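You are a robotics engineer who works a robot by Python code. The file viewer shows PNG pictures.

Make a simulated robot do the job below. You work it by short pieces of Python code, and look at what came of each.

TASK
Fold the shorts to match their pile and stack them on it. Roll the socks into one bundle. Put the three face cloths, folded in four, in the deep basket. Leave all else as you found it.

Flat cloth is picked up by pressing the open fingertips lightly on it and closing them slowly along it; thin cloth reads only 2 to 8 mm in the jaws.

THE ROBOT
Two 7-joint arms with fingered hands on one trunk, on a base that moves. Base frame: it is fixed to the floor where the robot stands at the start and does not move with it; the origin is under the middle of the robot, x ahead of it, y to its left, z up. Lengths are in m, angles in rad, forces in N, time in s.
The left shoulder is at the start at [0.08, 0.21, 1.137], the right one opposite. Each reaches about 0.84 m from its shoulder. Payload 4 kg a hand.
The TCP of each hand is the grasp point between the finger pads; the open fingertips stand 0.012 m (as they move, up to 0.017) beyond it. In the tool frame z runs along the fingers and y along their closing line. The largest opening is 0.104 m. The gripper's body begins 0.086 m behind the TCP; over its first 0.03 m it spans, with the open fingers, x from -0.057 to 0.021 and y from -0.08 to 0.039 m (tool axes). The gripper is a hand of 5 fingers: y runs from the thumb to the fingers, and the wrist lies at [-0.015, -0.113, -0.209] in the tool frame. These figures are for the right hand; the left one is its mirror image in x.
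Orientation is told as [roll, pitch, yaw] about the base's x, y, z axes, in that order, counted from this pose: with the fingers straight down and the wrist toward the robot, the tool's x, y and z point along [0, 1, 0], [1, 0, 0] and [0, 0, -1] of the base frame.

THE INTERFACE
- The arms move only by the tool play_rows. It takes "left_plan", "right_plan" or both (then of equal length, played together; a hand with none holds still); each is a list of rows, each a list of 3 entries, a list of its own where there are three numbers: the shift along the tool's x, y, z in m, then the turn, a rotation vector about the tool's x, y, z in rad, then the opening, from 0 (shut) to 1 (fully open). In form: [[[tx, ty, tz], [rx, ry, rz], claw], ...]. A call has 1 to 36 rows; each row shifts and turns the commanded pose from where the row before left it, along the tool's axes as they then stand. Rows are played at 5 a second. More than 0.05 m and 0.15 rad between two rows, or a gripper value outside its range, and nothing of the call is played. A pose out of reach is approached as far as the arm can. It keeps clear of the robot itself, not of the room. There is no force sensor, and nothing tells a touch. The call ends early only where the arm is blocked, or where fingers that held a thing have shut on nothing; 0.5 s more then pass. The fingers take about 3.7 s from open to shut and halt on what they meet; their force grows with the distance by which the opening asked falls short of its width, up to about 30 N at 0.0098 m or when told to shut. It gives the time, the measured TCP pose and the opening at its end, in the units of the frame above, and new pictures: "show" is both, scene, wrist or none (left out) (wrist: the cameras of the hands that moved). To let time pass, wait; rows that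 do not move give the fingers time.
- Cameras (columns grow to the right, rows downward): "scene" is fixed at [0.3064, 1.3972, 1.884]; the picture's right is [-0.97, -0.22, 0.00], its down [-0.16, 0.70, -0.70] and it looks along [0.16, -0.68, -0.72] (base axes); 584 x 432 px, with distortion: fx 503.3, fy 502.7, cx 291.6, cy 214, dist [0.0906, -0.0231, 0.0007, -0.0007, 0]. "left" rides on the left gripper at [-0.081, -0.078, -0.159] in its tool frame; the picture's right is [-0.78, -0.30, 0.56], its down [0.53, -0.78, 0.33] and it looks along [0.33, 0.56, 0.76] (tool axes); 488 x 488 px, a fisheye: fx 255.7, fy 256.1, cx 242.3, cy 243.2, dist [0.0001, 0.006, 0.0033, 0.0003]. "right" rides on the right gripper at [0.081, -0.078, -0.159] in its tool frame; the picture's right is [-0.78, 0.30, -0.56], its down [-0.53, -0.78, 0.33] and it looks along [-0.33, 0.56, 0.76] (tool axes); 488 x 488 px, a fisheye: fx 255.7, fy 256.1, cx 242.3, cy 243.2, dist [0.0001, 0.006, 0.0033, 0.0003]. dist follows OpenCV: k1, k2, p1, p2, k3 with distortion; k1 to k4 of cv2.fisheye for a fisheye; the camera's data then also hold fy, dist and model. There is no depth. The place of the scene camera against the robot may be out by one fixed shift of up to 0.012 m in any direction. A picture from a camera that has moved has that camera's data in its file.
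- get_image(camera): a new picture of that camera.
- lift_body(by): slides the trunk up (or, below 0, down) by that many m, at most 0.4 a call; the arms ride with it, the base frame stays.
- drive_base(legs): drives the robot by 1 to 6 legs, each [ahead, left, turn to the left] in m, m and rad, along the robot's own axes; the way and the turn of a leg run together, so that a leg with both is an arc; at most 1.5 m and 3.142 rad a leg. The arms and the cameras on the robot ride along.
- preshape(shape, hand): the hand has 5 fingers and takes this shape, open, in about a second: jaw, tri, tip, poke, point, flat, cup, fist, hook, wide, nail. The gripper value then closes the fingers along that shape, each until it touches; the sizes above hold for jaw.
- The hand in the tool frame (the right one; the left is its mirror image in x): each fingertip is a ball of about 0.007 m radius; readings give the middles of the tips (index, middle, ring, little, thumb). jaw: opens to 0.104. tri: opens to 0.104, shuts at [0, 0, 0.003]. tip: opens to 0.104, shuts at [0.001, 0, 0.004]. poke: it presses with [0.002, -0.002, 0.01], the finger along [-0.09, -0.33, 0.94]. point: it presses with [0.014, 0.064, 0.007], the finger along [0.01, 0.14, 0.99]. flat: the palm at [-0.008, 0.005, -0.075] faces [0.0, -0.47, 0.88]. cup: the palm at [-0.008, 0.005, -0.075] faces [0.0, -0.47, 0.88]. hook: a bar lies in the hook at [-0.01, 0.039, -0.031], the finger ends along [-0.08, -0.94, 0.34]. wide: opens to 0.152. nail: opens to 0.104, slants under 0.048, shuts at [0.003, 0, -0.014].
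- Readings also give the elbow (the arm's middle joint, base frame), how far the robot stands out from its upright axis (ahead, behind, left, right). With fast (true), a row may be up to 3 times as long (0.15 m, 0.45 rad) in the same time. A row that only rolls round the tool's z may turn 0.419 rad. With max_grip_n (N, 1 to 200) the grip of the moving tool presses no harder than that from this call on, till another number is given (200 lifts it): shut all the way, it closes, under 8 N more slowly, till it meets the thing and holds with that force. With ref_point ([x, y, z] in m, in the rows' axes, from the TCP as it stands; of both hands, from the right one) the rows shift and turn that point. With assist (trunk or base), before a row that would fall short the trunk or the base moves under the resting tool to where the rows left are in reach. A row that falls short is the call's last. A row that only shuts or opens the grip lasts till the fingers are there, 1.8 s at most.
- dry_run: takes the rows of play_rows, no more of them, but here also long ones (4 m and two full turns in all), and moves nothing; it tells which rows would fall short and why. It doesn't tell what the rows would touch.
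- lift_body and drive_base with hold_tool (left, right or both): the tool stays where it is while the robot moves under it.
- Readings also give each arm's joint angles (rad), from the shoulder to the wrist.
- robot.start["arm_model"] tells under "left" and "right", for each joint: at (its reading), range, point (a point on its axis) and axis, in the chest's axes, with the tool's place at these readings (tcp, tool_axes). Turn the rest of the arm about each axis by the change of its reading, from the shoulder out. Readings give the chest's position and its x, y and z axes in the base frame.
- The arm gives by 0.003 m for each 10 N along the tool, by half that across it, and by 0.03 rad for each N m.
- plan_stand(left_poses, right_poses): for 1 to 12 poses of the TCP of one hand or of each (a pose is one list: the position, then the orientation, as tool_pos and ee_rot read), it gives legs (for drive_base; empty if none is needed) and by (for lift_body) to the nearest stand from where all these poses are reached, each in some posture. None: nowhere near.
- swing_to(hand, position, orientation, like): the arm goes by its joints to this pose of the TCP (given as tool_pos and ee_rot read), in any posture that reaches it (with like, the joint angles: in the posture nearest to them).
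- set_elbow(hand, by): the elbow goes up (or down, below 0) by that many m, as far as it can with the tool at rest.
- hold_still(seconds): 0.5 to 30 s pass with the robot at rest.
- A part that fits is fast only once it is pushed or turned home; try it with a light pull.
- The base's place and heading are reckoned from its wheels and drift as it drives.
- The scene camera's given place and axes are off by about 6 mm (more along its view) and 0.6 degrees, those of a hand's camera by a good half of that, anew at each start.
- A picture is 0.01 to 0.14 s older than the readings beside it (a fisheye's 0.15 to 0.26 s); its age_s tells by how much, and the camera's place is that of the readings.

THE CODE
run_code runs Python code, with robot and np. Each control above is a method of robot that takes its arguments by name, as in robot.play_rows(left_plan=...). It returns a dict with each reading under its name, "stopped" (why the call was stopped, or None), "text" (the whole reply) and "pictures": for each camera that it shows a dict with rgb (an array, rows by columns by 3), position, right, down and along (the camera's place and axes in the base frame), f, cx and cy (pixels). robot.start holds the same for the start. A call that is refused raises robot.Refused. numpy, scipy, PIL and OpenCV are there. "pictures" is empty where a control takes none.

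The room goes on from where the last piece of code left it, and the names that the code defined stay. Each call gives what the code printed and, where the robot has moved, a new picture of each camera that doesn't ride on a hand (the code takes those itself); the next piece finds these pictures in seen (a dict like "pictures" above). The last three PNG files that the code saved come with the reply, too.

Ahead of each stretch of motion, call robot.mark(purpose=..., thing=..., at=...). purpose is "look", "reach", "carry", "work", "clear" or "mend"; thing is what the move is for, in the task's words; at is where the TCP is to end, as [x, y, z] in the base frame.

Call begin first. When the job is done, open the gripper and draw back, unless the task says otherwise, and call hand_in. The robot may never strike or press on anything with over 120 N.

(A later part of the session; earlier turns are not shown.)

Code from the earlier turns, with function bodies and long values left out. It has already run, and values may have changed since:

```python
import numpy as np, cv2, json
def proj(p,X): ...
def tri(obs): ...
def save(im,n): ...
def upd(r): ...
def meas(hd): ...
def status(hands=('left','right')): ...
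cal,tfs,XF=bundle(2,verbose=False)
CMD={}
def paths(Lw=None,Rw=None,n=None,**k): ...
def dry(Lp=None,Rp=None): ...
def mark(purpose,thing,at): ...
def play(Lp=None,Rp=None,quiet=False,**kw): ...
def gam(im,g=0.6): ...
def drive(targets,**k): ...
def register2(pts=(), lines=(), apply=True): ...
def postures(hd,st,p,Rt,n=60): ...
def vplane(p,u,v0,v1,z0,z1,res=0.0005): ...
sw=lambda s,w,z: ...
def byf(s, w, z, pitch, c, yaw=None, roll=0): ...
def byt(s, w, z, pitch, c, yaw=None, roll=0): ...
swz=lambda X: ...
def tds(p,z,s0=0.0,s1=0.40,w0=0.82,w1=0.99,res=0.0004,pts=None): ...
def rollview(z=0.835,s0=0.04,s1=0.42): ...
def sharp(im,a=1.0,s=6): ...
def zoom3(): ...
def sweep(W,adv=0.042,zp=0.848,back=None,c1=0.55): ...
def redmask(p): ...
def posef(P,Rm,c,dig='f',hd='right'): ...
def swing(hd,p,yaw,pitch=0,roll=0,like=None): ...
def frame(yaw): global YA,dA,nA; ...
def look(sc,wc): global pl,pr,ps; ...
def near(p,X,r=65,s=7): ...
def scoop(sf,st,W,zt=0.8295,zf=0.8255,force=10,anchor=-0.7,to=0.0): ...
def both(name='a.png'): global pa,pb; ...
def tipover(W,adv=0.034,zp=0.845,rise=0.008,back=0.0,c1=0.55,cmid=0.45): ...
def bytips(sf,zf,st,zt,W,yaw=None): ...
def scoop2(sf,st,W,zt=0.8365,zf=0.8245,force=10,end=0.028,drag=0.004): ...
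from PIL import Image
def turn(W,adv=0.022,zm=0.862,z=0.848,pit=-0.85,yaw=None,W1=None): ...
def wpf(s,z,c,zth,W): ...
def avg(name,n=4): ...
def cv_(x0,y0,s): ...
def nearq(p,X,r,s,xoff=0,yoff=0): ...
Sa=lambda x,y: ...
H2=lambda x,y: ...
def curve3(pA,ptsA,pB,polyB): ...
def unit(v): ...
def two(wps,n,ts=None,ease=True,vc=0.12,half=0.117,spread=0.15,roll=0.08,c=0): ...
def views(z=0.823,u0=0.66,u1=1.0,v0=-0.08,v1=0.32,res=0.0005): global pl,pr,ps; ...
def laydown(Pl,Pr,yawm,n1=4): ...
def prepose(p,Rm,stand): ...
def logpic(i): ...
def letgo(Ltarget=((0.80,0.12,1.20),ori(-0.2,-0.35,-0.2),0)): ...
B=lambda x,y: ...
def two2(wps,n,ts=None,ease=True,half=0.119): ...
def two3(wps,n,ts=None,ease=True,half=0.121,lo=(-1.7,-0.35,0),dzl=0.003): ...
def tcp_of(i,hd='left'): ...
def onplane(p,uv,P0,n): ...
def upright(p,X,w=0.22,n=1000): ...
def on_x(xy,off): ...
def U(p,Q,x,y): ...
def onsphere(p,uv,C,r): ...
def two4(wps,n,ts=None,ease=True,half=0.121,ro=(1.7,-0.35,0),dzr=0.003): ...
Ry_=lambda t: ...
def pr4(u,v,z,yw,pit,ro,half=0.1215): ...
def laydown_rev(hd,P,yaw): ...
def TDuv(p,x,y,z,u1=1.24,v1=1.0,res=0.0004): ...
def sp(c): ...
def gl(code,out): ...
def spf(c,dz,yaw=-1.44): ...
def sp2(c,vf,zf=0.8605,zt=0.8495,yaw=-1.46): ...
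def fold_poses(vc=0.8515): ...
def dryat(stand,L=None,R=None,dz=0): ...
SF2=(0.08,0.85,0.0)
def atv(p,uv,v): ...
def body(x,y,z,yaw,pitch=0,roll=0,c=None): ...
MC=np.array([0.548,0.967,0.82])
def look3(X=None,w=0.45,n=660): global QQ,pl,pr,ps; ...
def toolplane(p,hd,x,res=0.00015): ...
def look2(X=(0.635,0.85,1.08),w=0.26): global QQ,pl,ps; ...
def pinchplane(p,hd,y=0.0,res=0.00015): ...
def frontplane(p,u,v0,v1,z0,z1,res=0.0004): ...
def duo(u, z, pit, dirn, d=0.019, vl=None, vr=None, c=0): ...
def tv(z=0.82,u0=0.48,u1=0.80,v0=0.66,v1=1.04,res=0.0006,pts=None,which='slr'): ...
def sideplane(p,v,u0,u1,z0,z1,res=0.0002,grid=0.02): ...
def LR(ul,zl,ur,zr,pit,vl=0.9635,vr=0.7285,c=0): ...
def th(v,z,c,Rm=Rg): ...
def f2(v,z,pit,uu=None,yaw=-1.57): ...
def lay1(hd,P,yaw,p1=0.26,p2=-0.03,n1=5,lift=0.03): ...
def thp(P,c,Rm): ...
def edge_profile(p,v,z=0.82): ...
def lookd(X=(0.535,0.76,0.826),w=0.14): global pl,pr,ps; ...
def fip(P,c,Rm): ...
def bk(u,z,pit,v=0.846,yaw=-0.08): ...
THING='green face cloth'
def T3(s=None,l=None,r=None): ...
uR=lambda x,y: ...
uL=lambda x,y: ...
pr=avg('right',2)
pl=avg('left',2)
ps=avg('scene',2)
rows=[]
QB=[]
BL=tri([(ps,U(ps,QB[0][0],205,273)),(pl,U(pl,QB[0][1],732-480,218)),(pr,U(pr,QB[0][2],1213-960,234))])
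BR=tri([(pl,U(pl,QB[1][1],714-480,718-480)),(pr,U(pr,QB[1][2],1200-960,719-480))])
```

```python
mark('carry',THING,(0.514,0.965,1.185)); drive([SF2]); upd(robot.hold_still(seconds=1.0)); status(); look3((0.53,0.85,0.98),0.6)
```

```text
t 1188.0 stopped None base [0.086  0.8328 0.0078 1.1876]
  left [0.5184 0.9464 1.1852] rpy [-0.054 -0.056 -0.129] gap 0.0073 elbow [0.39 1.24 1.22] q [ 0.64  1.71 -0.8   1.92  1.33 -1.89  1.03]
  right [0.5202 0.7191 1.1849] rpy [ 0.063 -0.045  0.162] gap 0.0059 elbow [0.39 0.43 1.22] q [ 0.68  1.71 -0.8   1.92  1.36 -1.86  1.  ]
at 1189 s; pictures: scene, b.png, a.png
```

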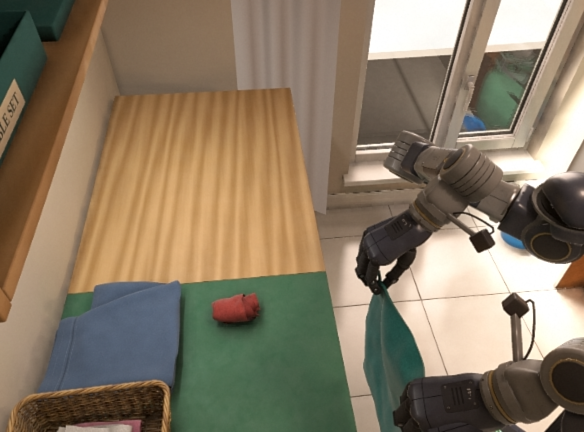

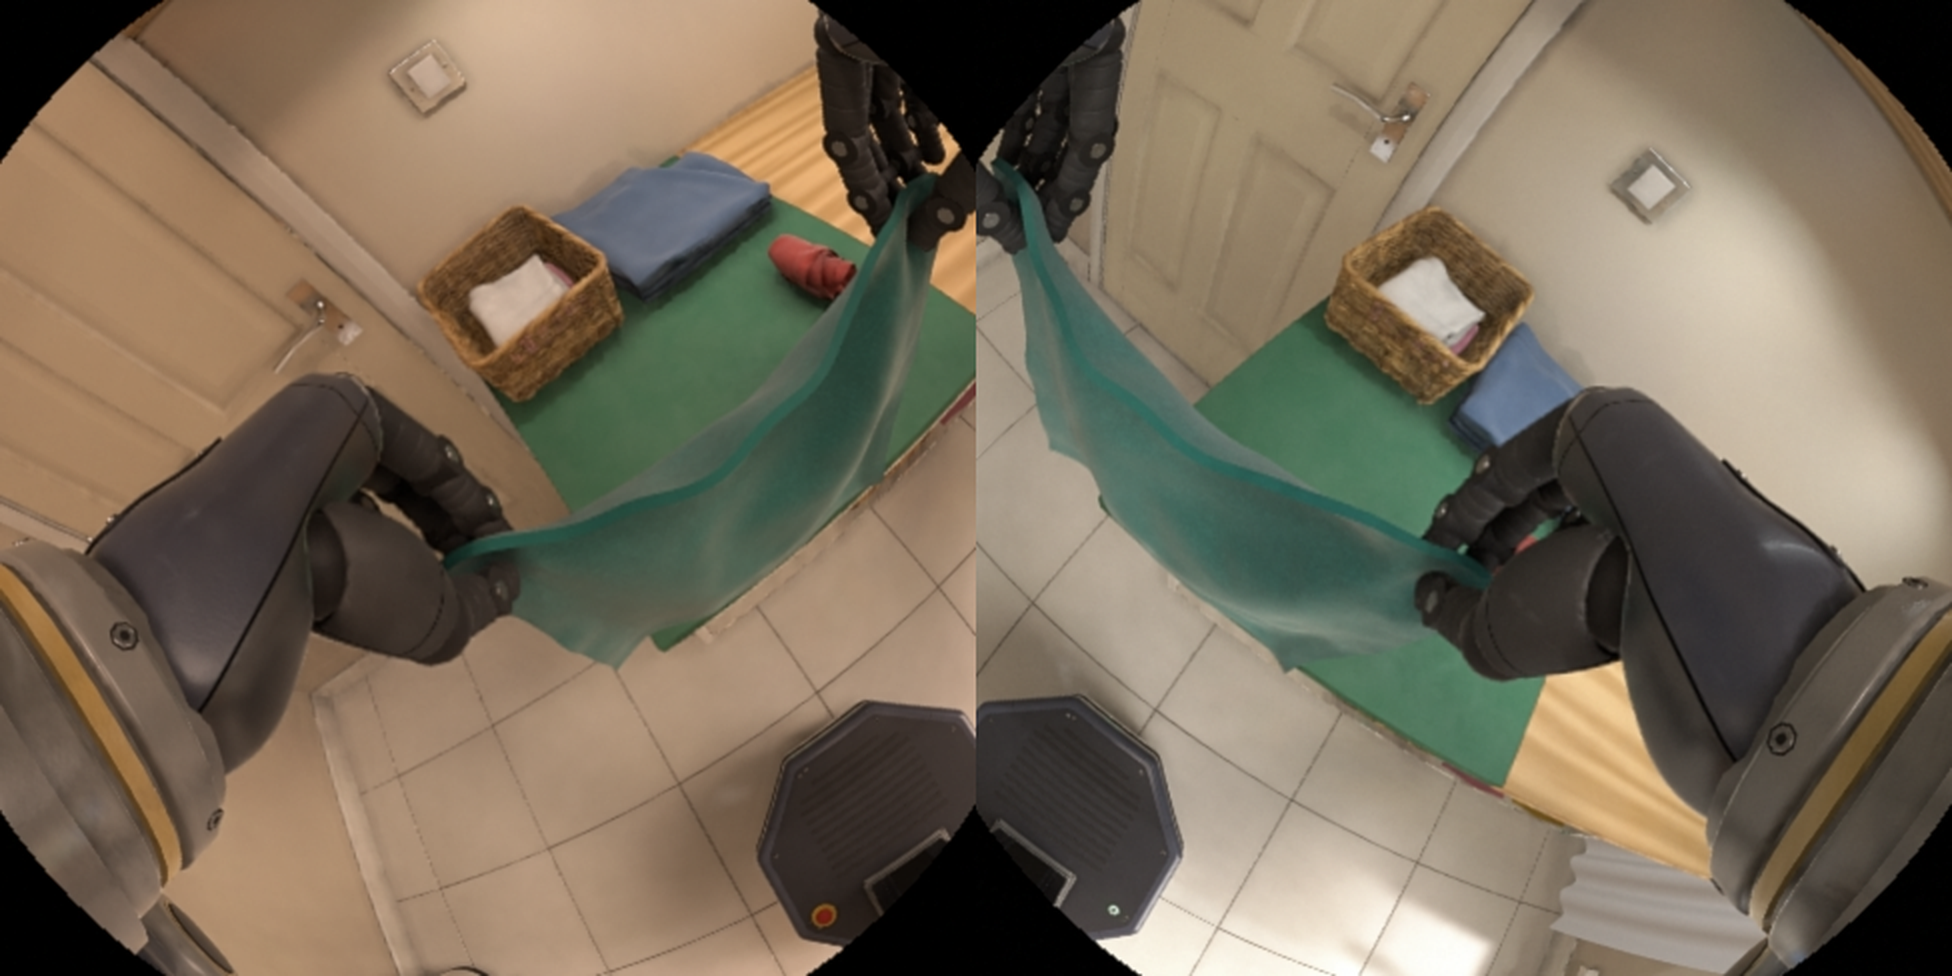

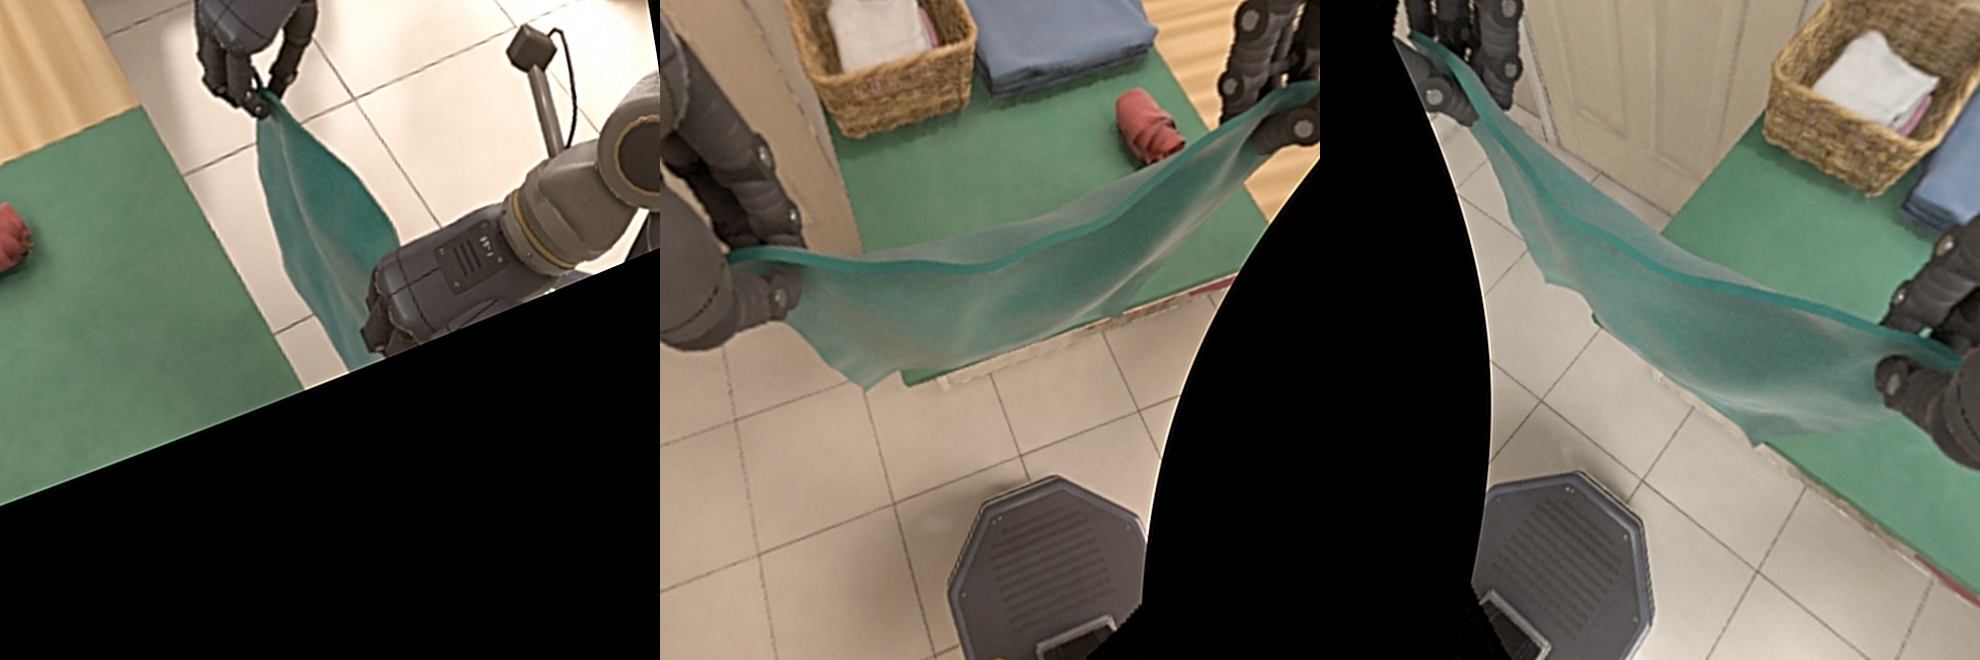

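```python
def crop(p,x,y,r=40,s=6):
    im=Image.fromarray(p['rgb']).resize((976,976),Image.LANCZOS).crop((x-r,y-r,x+r,y+r)).resize((2*r*s,2*r*s),Image.BICUBIC); return np.array(im)
save(np.hstack([crop(pl,663,645),crop(pr,123,500),crop(pr,527,787)]),'a.png')
for p,X in((pl,MC),(pr,MC),(pr,XF['matn'])): print((np.array(proj(p,np.array(X)[None]))[0]+0.5)*2)
```

```text
[652.0008 653.893 ]
[118.9507 491.4379]
[517.9373 783.7943]
at 1189 s; pictures: a.png
```

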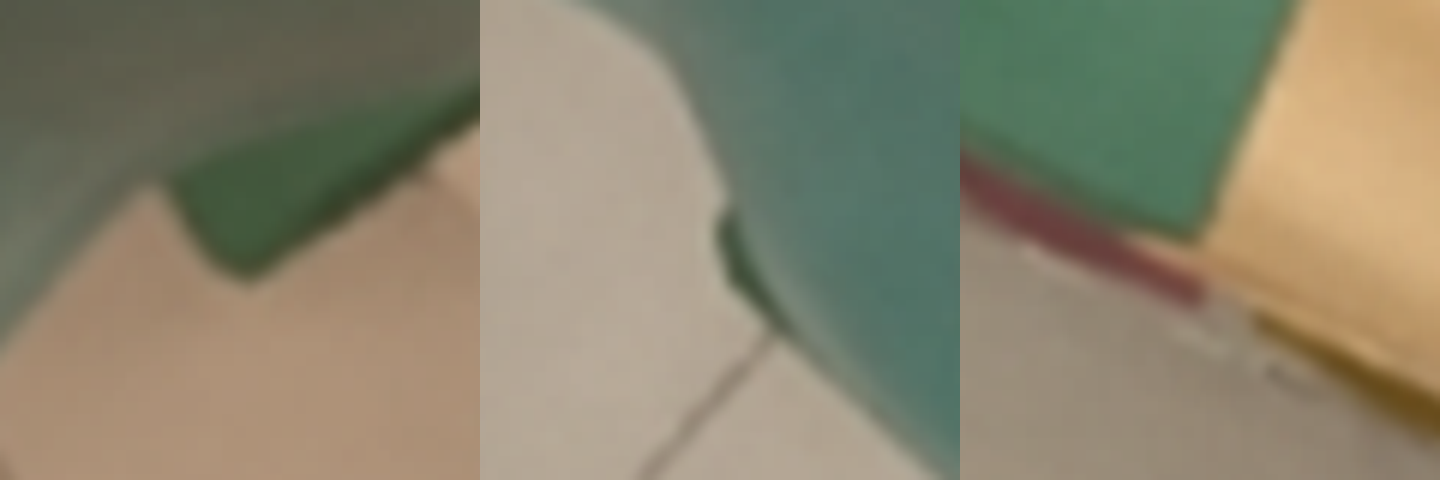

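```python
register2(pts=[(pl,H2(659.5,649.2),MC),(pr,H2(122.2,496.5),MC),(pr,H2(527,786.5),XF['matn'])],lines=[(pr,H2(1545-976,680),1,0.417,0.82),(pl,H2(930,287),1,0.417,0.82),(pl,H2(790,203),1,0.417,0.82)])
status(); print(CMD['left'][0],CMD['right'][0])
```

```text
reg [-0.0007 -0.009  -0.0038] res [ 0.2 -0.8  1.5  0.4 -1.9  0.7 -1.7  1.7 -1. ]
t 1188.0 stopped None base [0.0863 0.8415 0.0116 1.1876]
  left [0.5182 0.9567 1.1852] rpy [-0.054 -0.056 -0.125] gap 0.0073 elbow [0.39 1.25 1.22] q [ 0.64  1.71 -0.8   1.92  1.33 -1.89  1.03]
  right [0.5209 0.7295 1.1849] rpy [ 0.063 -0.045  0.166] gap 0.0059 elbow [0.39 0.44 1.22] q [ 0.68  1.71 -0.8   1.92  1.36 -1.86  1.  ]
[0.5188 0.9593 1.1846] [0.5213 0.7297 1.1852]
at 1189 s; pictures: none, as the robot has not moved
```

```python
vl,vr=0.963,0.730
W=[LR(0.517,1.06,0.517,1.06,-0.02,vl,vr),LR(0.535,1.02,0.535,1.02,0.03,vl,vr),LR(0.60,0.994,0.60,0.994,0.15,vl,vr),LR(0.69,0.942,0.69,0.942,0.28,vl,vr),LR(0.727,0.927,0.727,0.927,0.25,vl,vr)]
Lp,Rp=paths([w[0] for w in W],[w[1] for w in W],n=28)
if dry(Lp,Rp):
    mark('work',THING,W[-1][0][0]); play(Lp,Rp); upd(robot.hold_still(seconds=0.6))
    look3(); tv(0.825,0.47,0.80,0.66,1.04,res=0.0006)
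```

```text
DRY: every row is in reach
l t=1195.5 p [0.7287 0.9654 0.9295] d(mm) [1.7 2.4 2.5] dR [ 0.007 -0.012  0.01 ] gap 0.0066 tipz [0.9181 0.9172 0.9203 0.9309 0.9227] elb [0.43 1.18 1.13]
r t=1195.5 p [0.7256 0.731  0.9269] d(mm) [-1.4  1.  -0.1] dR [0.005 0.004 0.009] gap 0.0059 tipz [0.9145 0.9144 0.9164 0.927  0.9195] elb [0.43 0.51 1.13]
at 1197 s; pictures: scene, b.png, a.png
```

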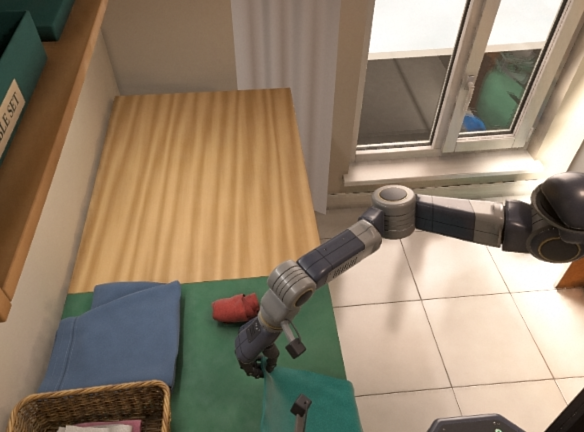

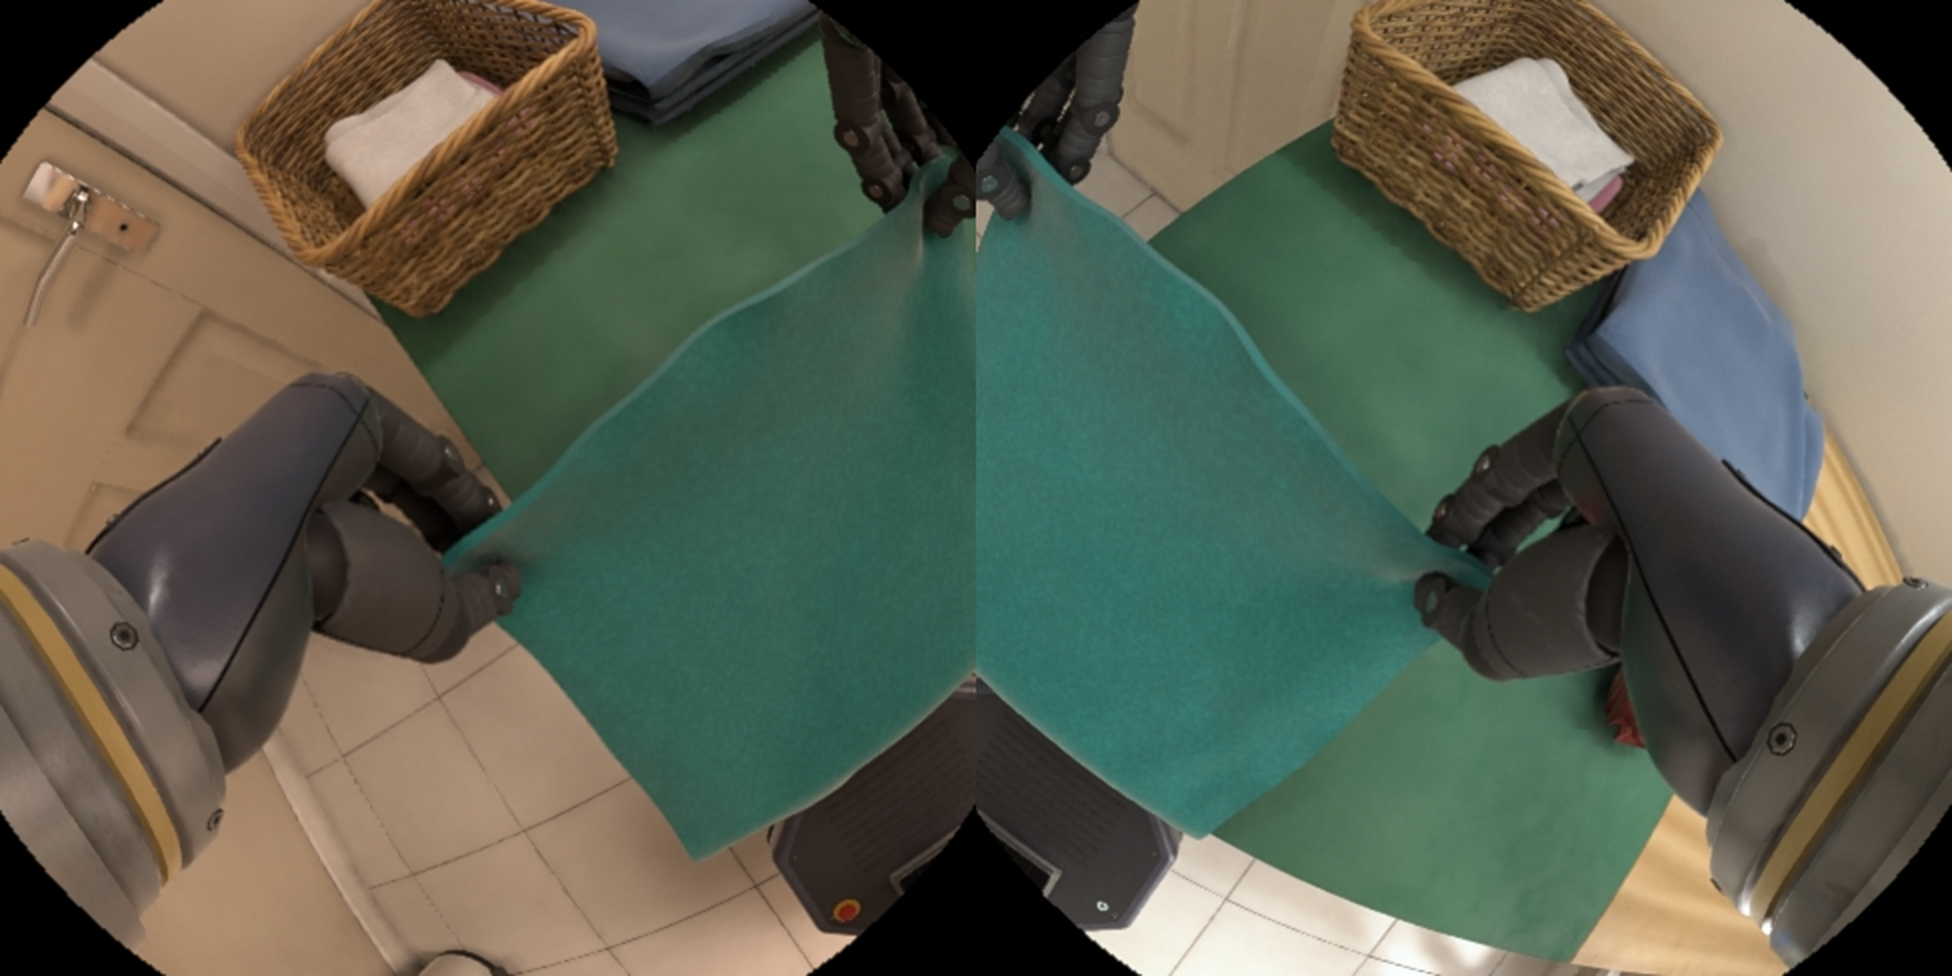

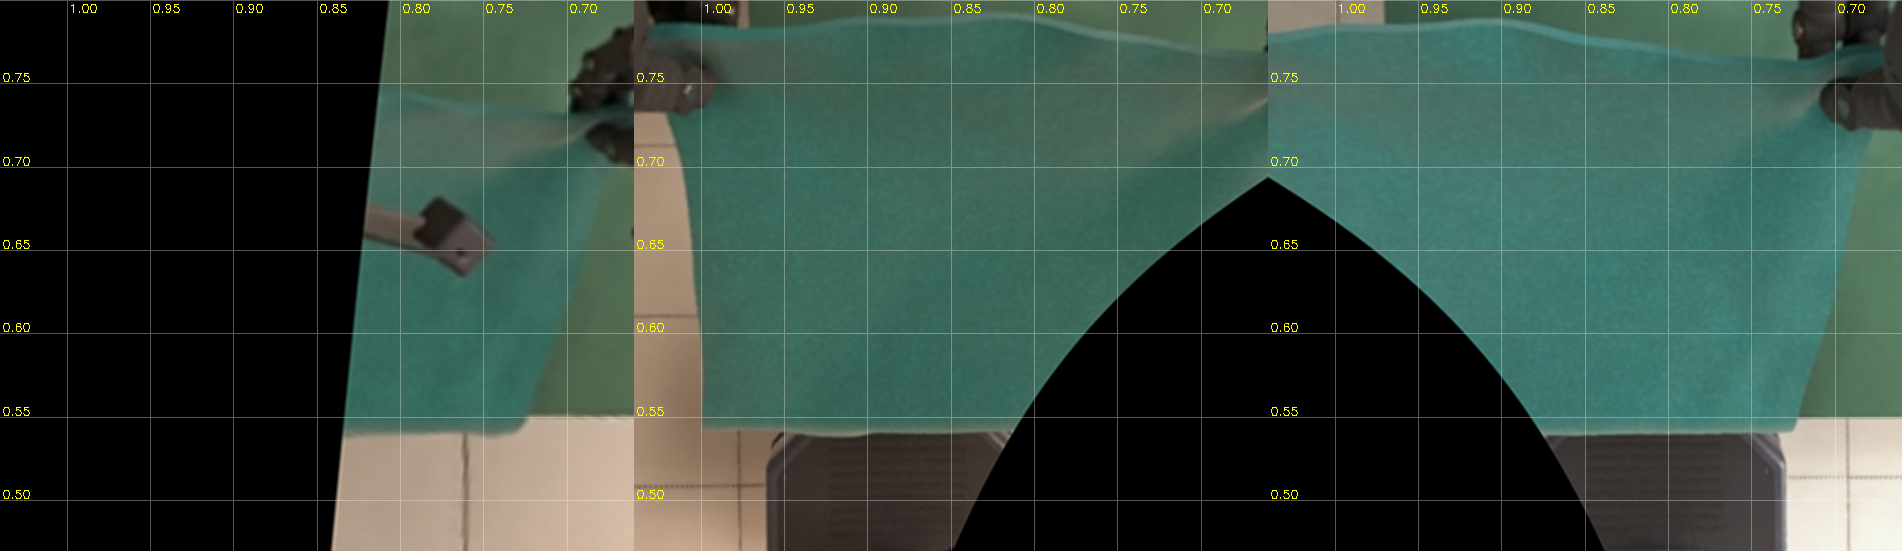

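```python
w=LR(0.741,0.924,0.743,0.925,0.25,0.962,vr)
Lp,Rp=paths([w[0]],[w[1]],n=4)
mark('work',THING,w[0][0]); play(Lp,Rp); upd(robot.hold_still(seconds=0.5))
look3(); tv(0.825,0.47,0.80,0.66,1.04,res=0.0006)
```

```text
l t=1197.7 p [0.7426 0.964  0.9271] d(mm) [1.6 2.  3.1] dR [ 0.007 -0.01   0.01 ] gap 0.0066 tipz [0.9157 0.9148 0.9179 0.9285 0.9203] elb [0.43 1.17 1.13]
r t=1197.7 p [0.7411 0.7311 0.9248] d(mm) [-1.9  1.1 -0.2] dR [0.005 0.006 0.009] gap 0.0059 tipz [0.9124 0.9123 0.9143 0.9249 0.9174] elb [0.44 0.52 1.13]
at 1199 s; pictures: scene, b.png, a.png
```

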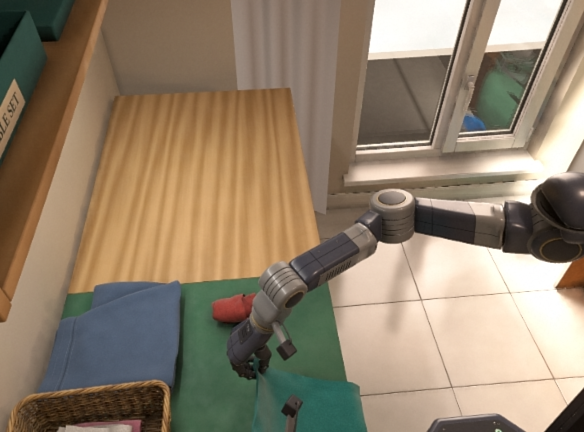

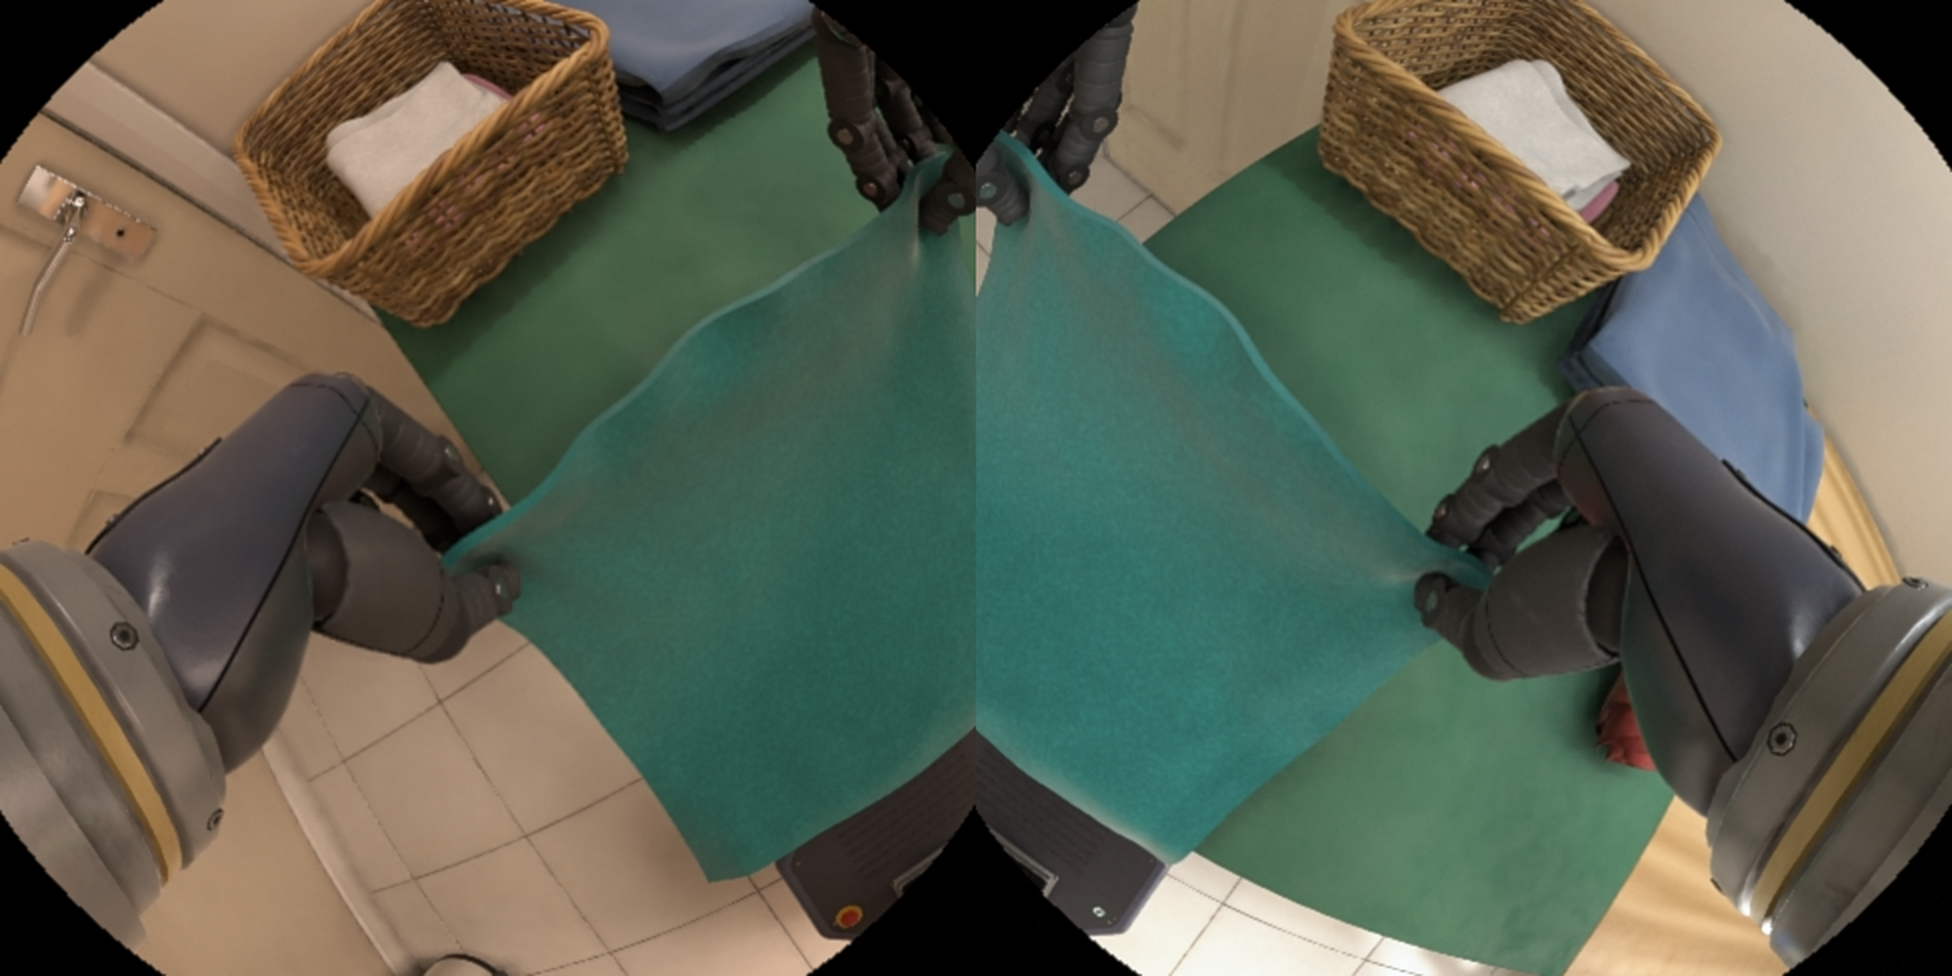

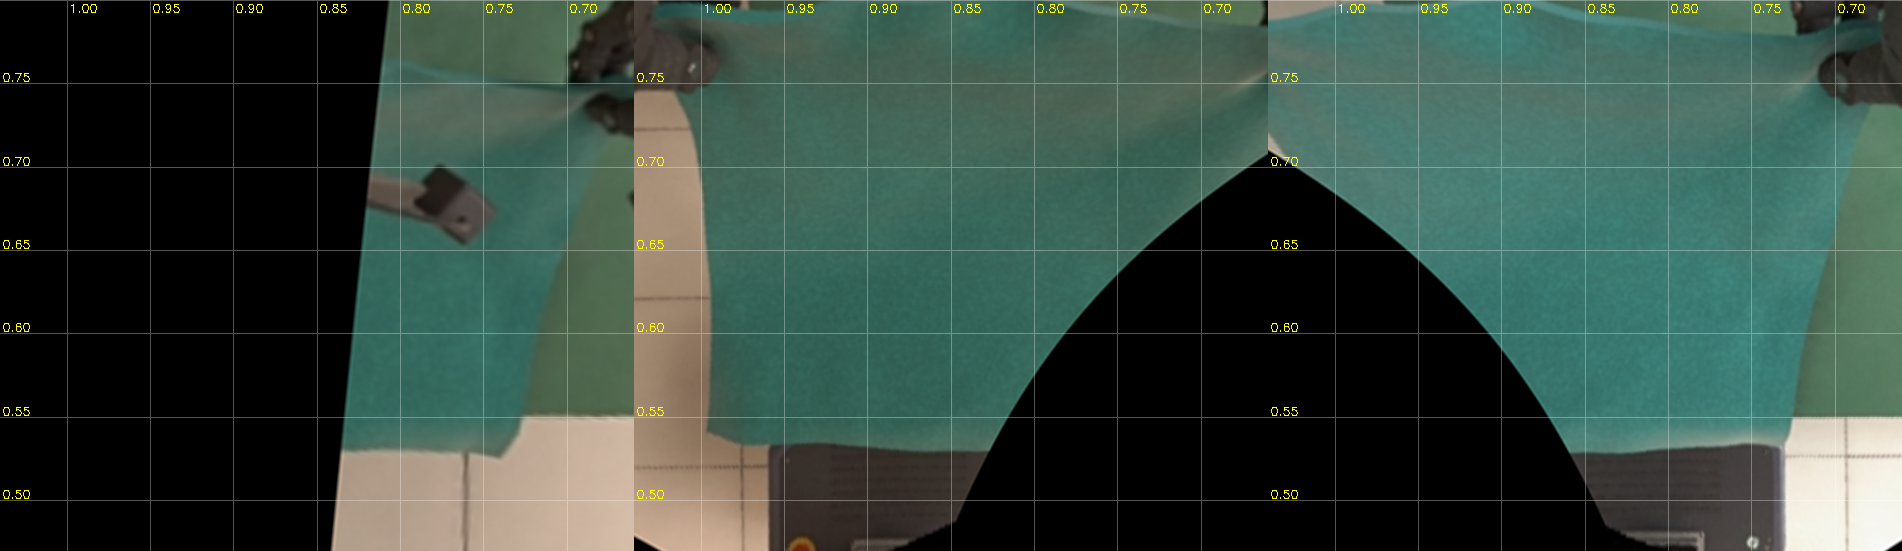

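```python
ps=avg('scene',3); pr=avg('right',3); pl=avg('left',3)
ims=[];QQ=[]
for p,X in ((ps,(0.54,0.77,0.82)),(pl,(0.54,0.95,0.82)),(pr,(0.54,0.77,0.82))):
    im,Q=upright(p,X,0.16,660); ims.append(sharp(gam(im,0.7),1.0,6)); QQ.append(Q)
save(np.hstack(ims),'a.png'); print(pl['position'],pr['position'])
```

```text
[0.6924 0.8996 1.1017] [0.6978 0.7928 1.0999]
at 1199 s; pictures: a.png
```

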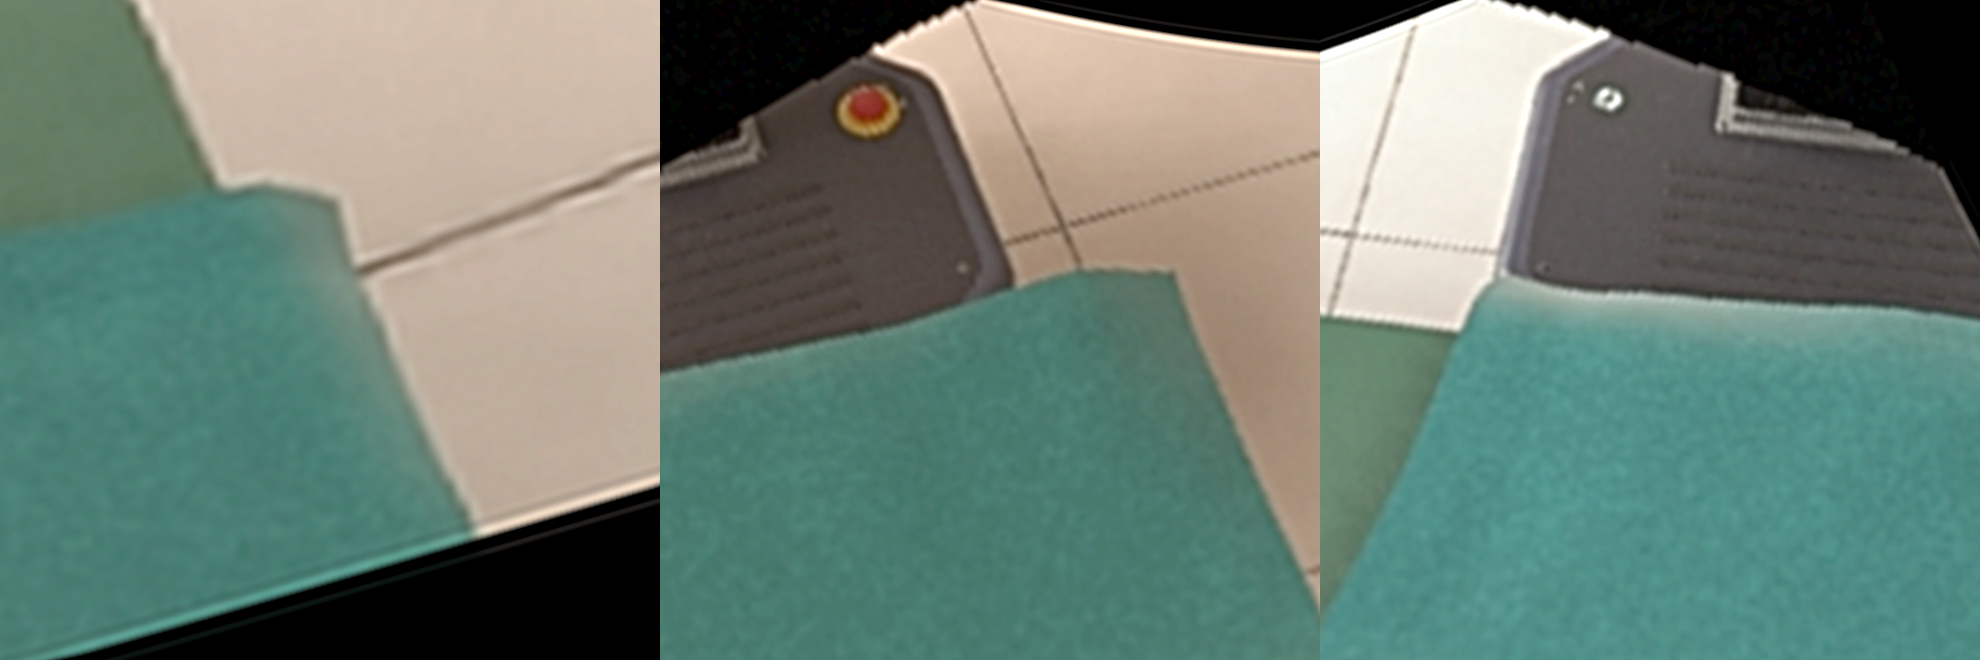

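```python
w=LR(0.7455,0.923,0.7515,0.925,0.25,0.962,vr)
Lp,Rp=paths([w[0]],[w[1]],n=3)
mark('work',THING,w[0][0]); play(Lp,Rp); upd(robot.hold_still(seconds=0.5))
look3(); tv(0.825,0.47,0.80,0.66,1.04,res=0.0006)
ims=[];QQ=[]
for p,X in ((ps,(0.54,0.77,0.82)),(pl,(0.54,0.95,0.82)),(pr,(0.54,0.77,0.82))):
    im,Q=upright(p,X,0.16,660); ims.append(sharp(gam(im,0.7),1.0,6)); QQ.append(Q)
save(np.hstack(ims),'b.png')
```

```text
l t=1199.7 p [0.7471 0.9644 0.9261] d(mm) [1.6 2.4 3.1] dR [ 0.007 -0.012  0.01 ] gap 0.0066 tipz [0.9147 0.9138 0.9169 0.9275 0.9193] elb [0.44 1.16 1.13]
r t=1199.7 p [0.7504 0.7309 0.9249] d(mm) [-1.1  0.9 -0.1] dR [0.007 0.004 0.009] gap 0.0059 tipz [0.9125 0.9124 0.9143 0.9249 0.9175] elb [0.44 0.53 1.13]
at 1200 s; pictures: scene, a.png, b.png
```

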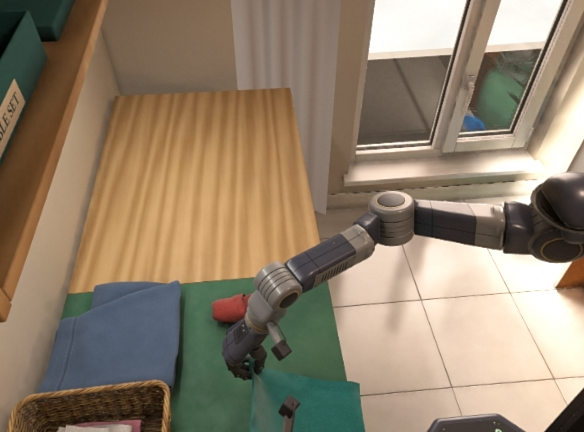

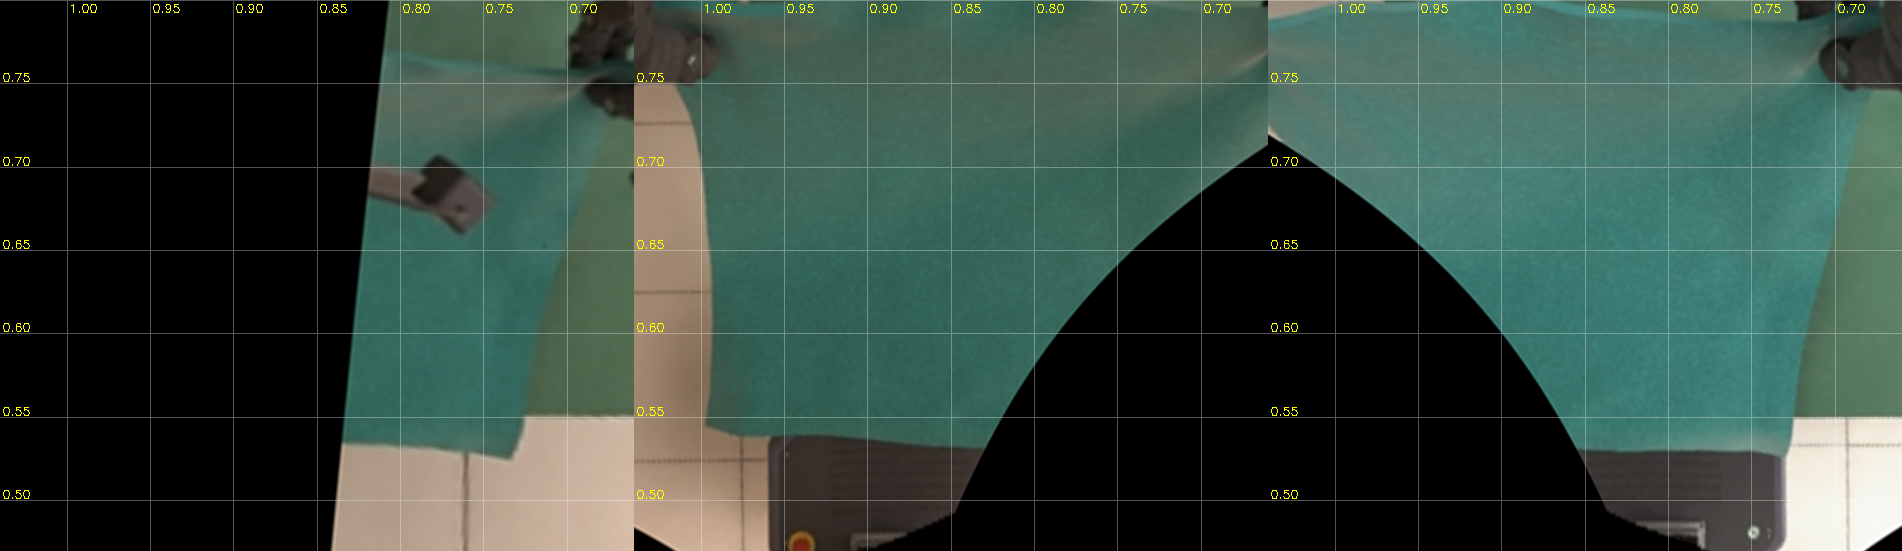

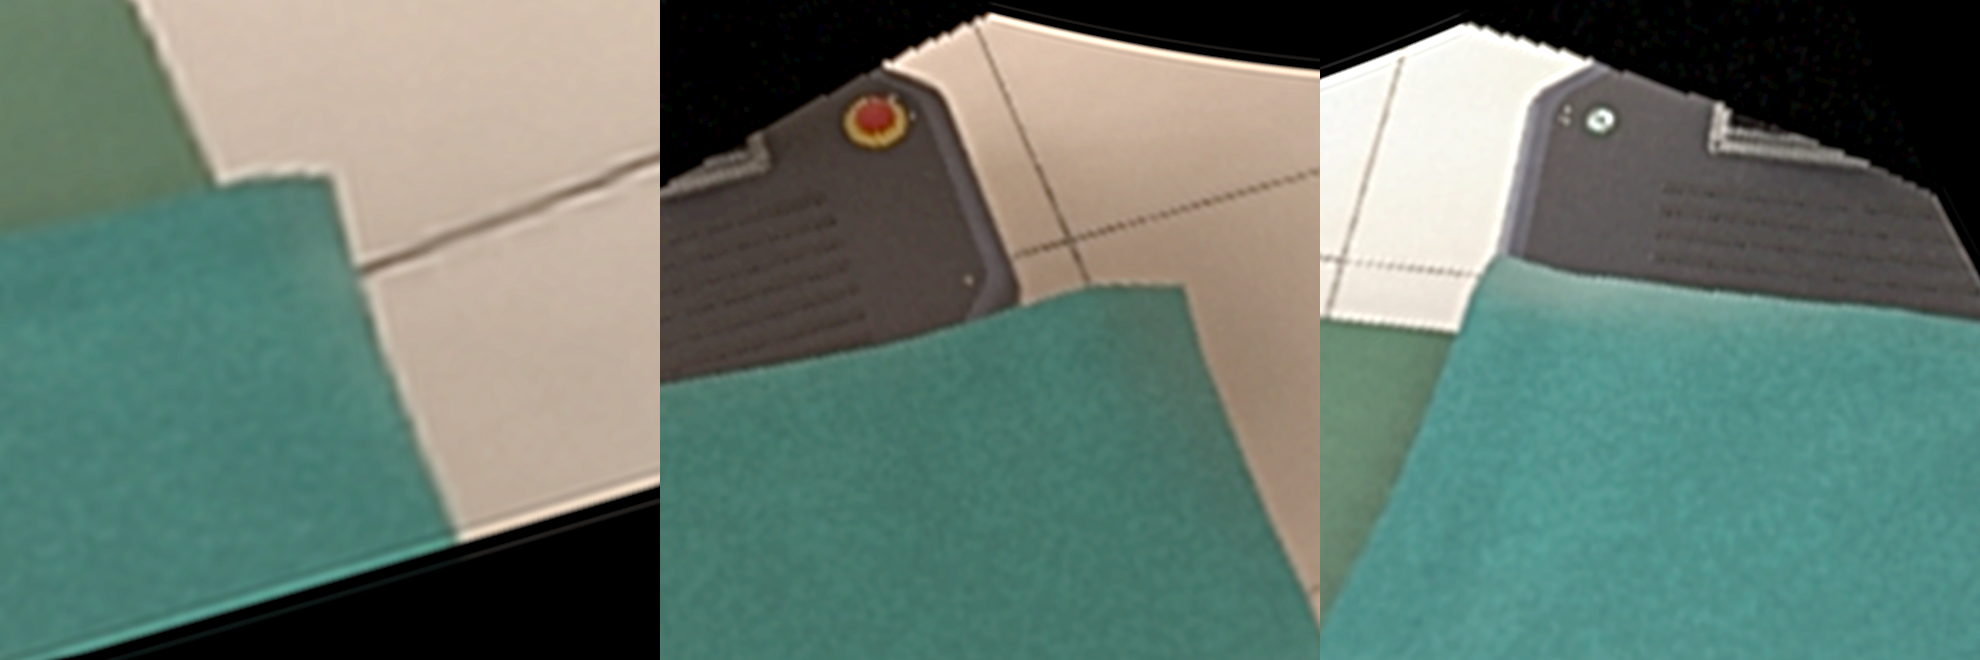

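```python
W=[LR(0.673,0.927,0.667,0.927,0.02,0.964,0.733),LR(0.623,0.91,0.611,0.91,-0.15,0.968,0.738),LR(0.588,0.882,0.573,0.882,-0.26,0.971,0.741),LR(0.569,0.851,0.554,0.851,-0.26,0.972,0.742)]
Lp,Rp=paths([w[0] for w in W],[w[1] for w in W],n=18)
if dry(Lp,Rp):
    mark('work',THING,W[-1][0][0]); play(Lp,Rp); upd(robot.hold_still(seconds=0.5))
    look3(); tv(0.83,0.47,0.75,0.68,1.04,res=0.00056)
```

```text
DRY: every row is in reach
l t=1204.5 p [0.5707 0.9729 0.8526] d(mm) [1.7 0.9 1.6] dR [ 0.008 -0.005  0.013] gap 0.0066 tipz [0.8457 0.8444 0.8454 0.8568 0.8432] elb [0.25 1.28 1.01]
r t=1204.5 p [0.5521 0.7416 0.8516] d(mm) [-1.9 -0.4  0.6] dR [0.004 0.006 0.011] gap 0.003 tipz [0.8439 0.8429 0.8435 0.8551 0.8431] elb [0.27 0.41 1.01]
at 1205 s; pictures: scene, b.png, a.png
```

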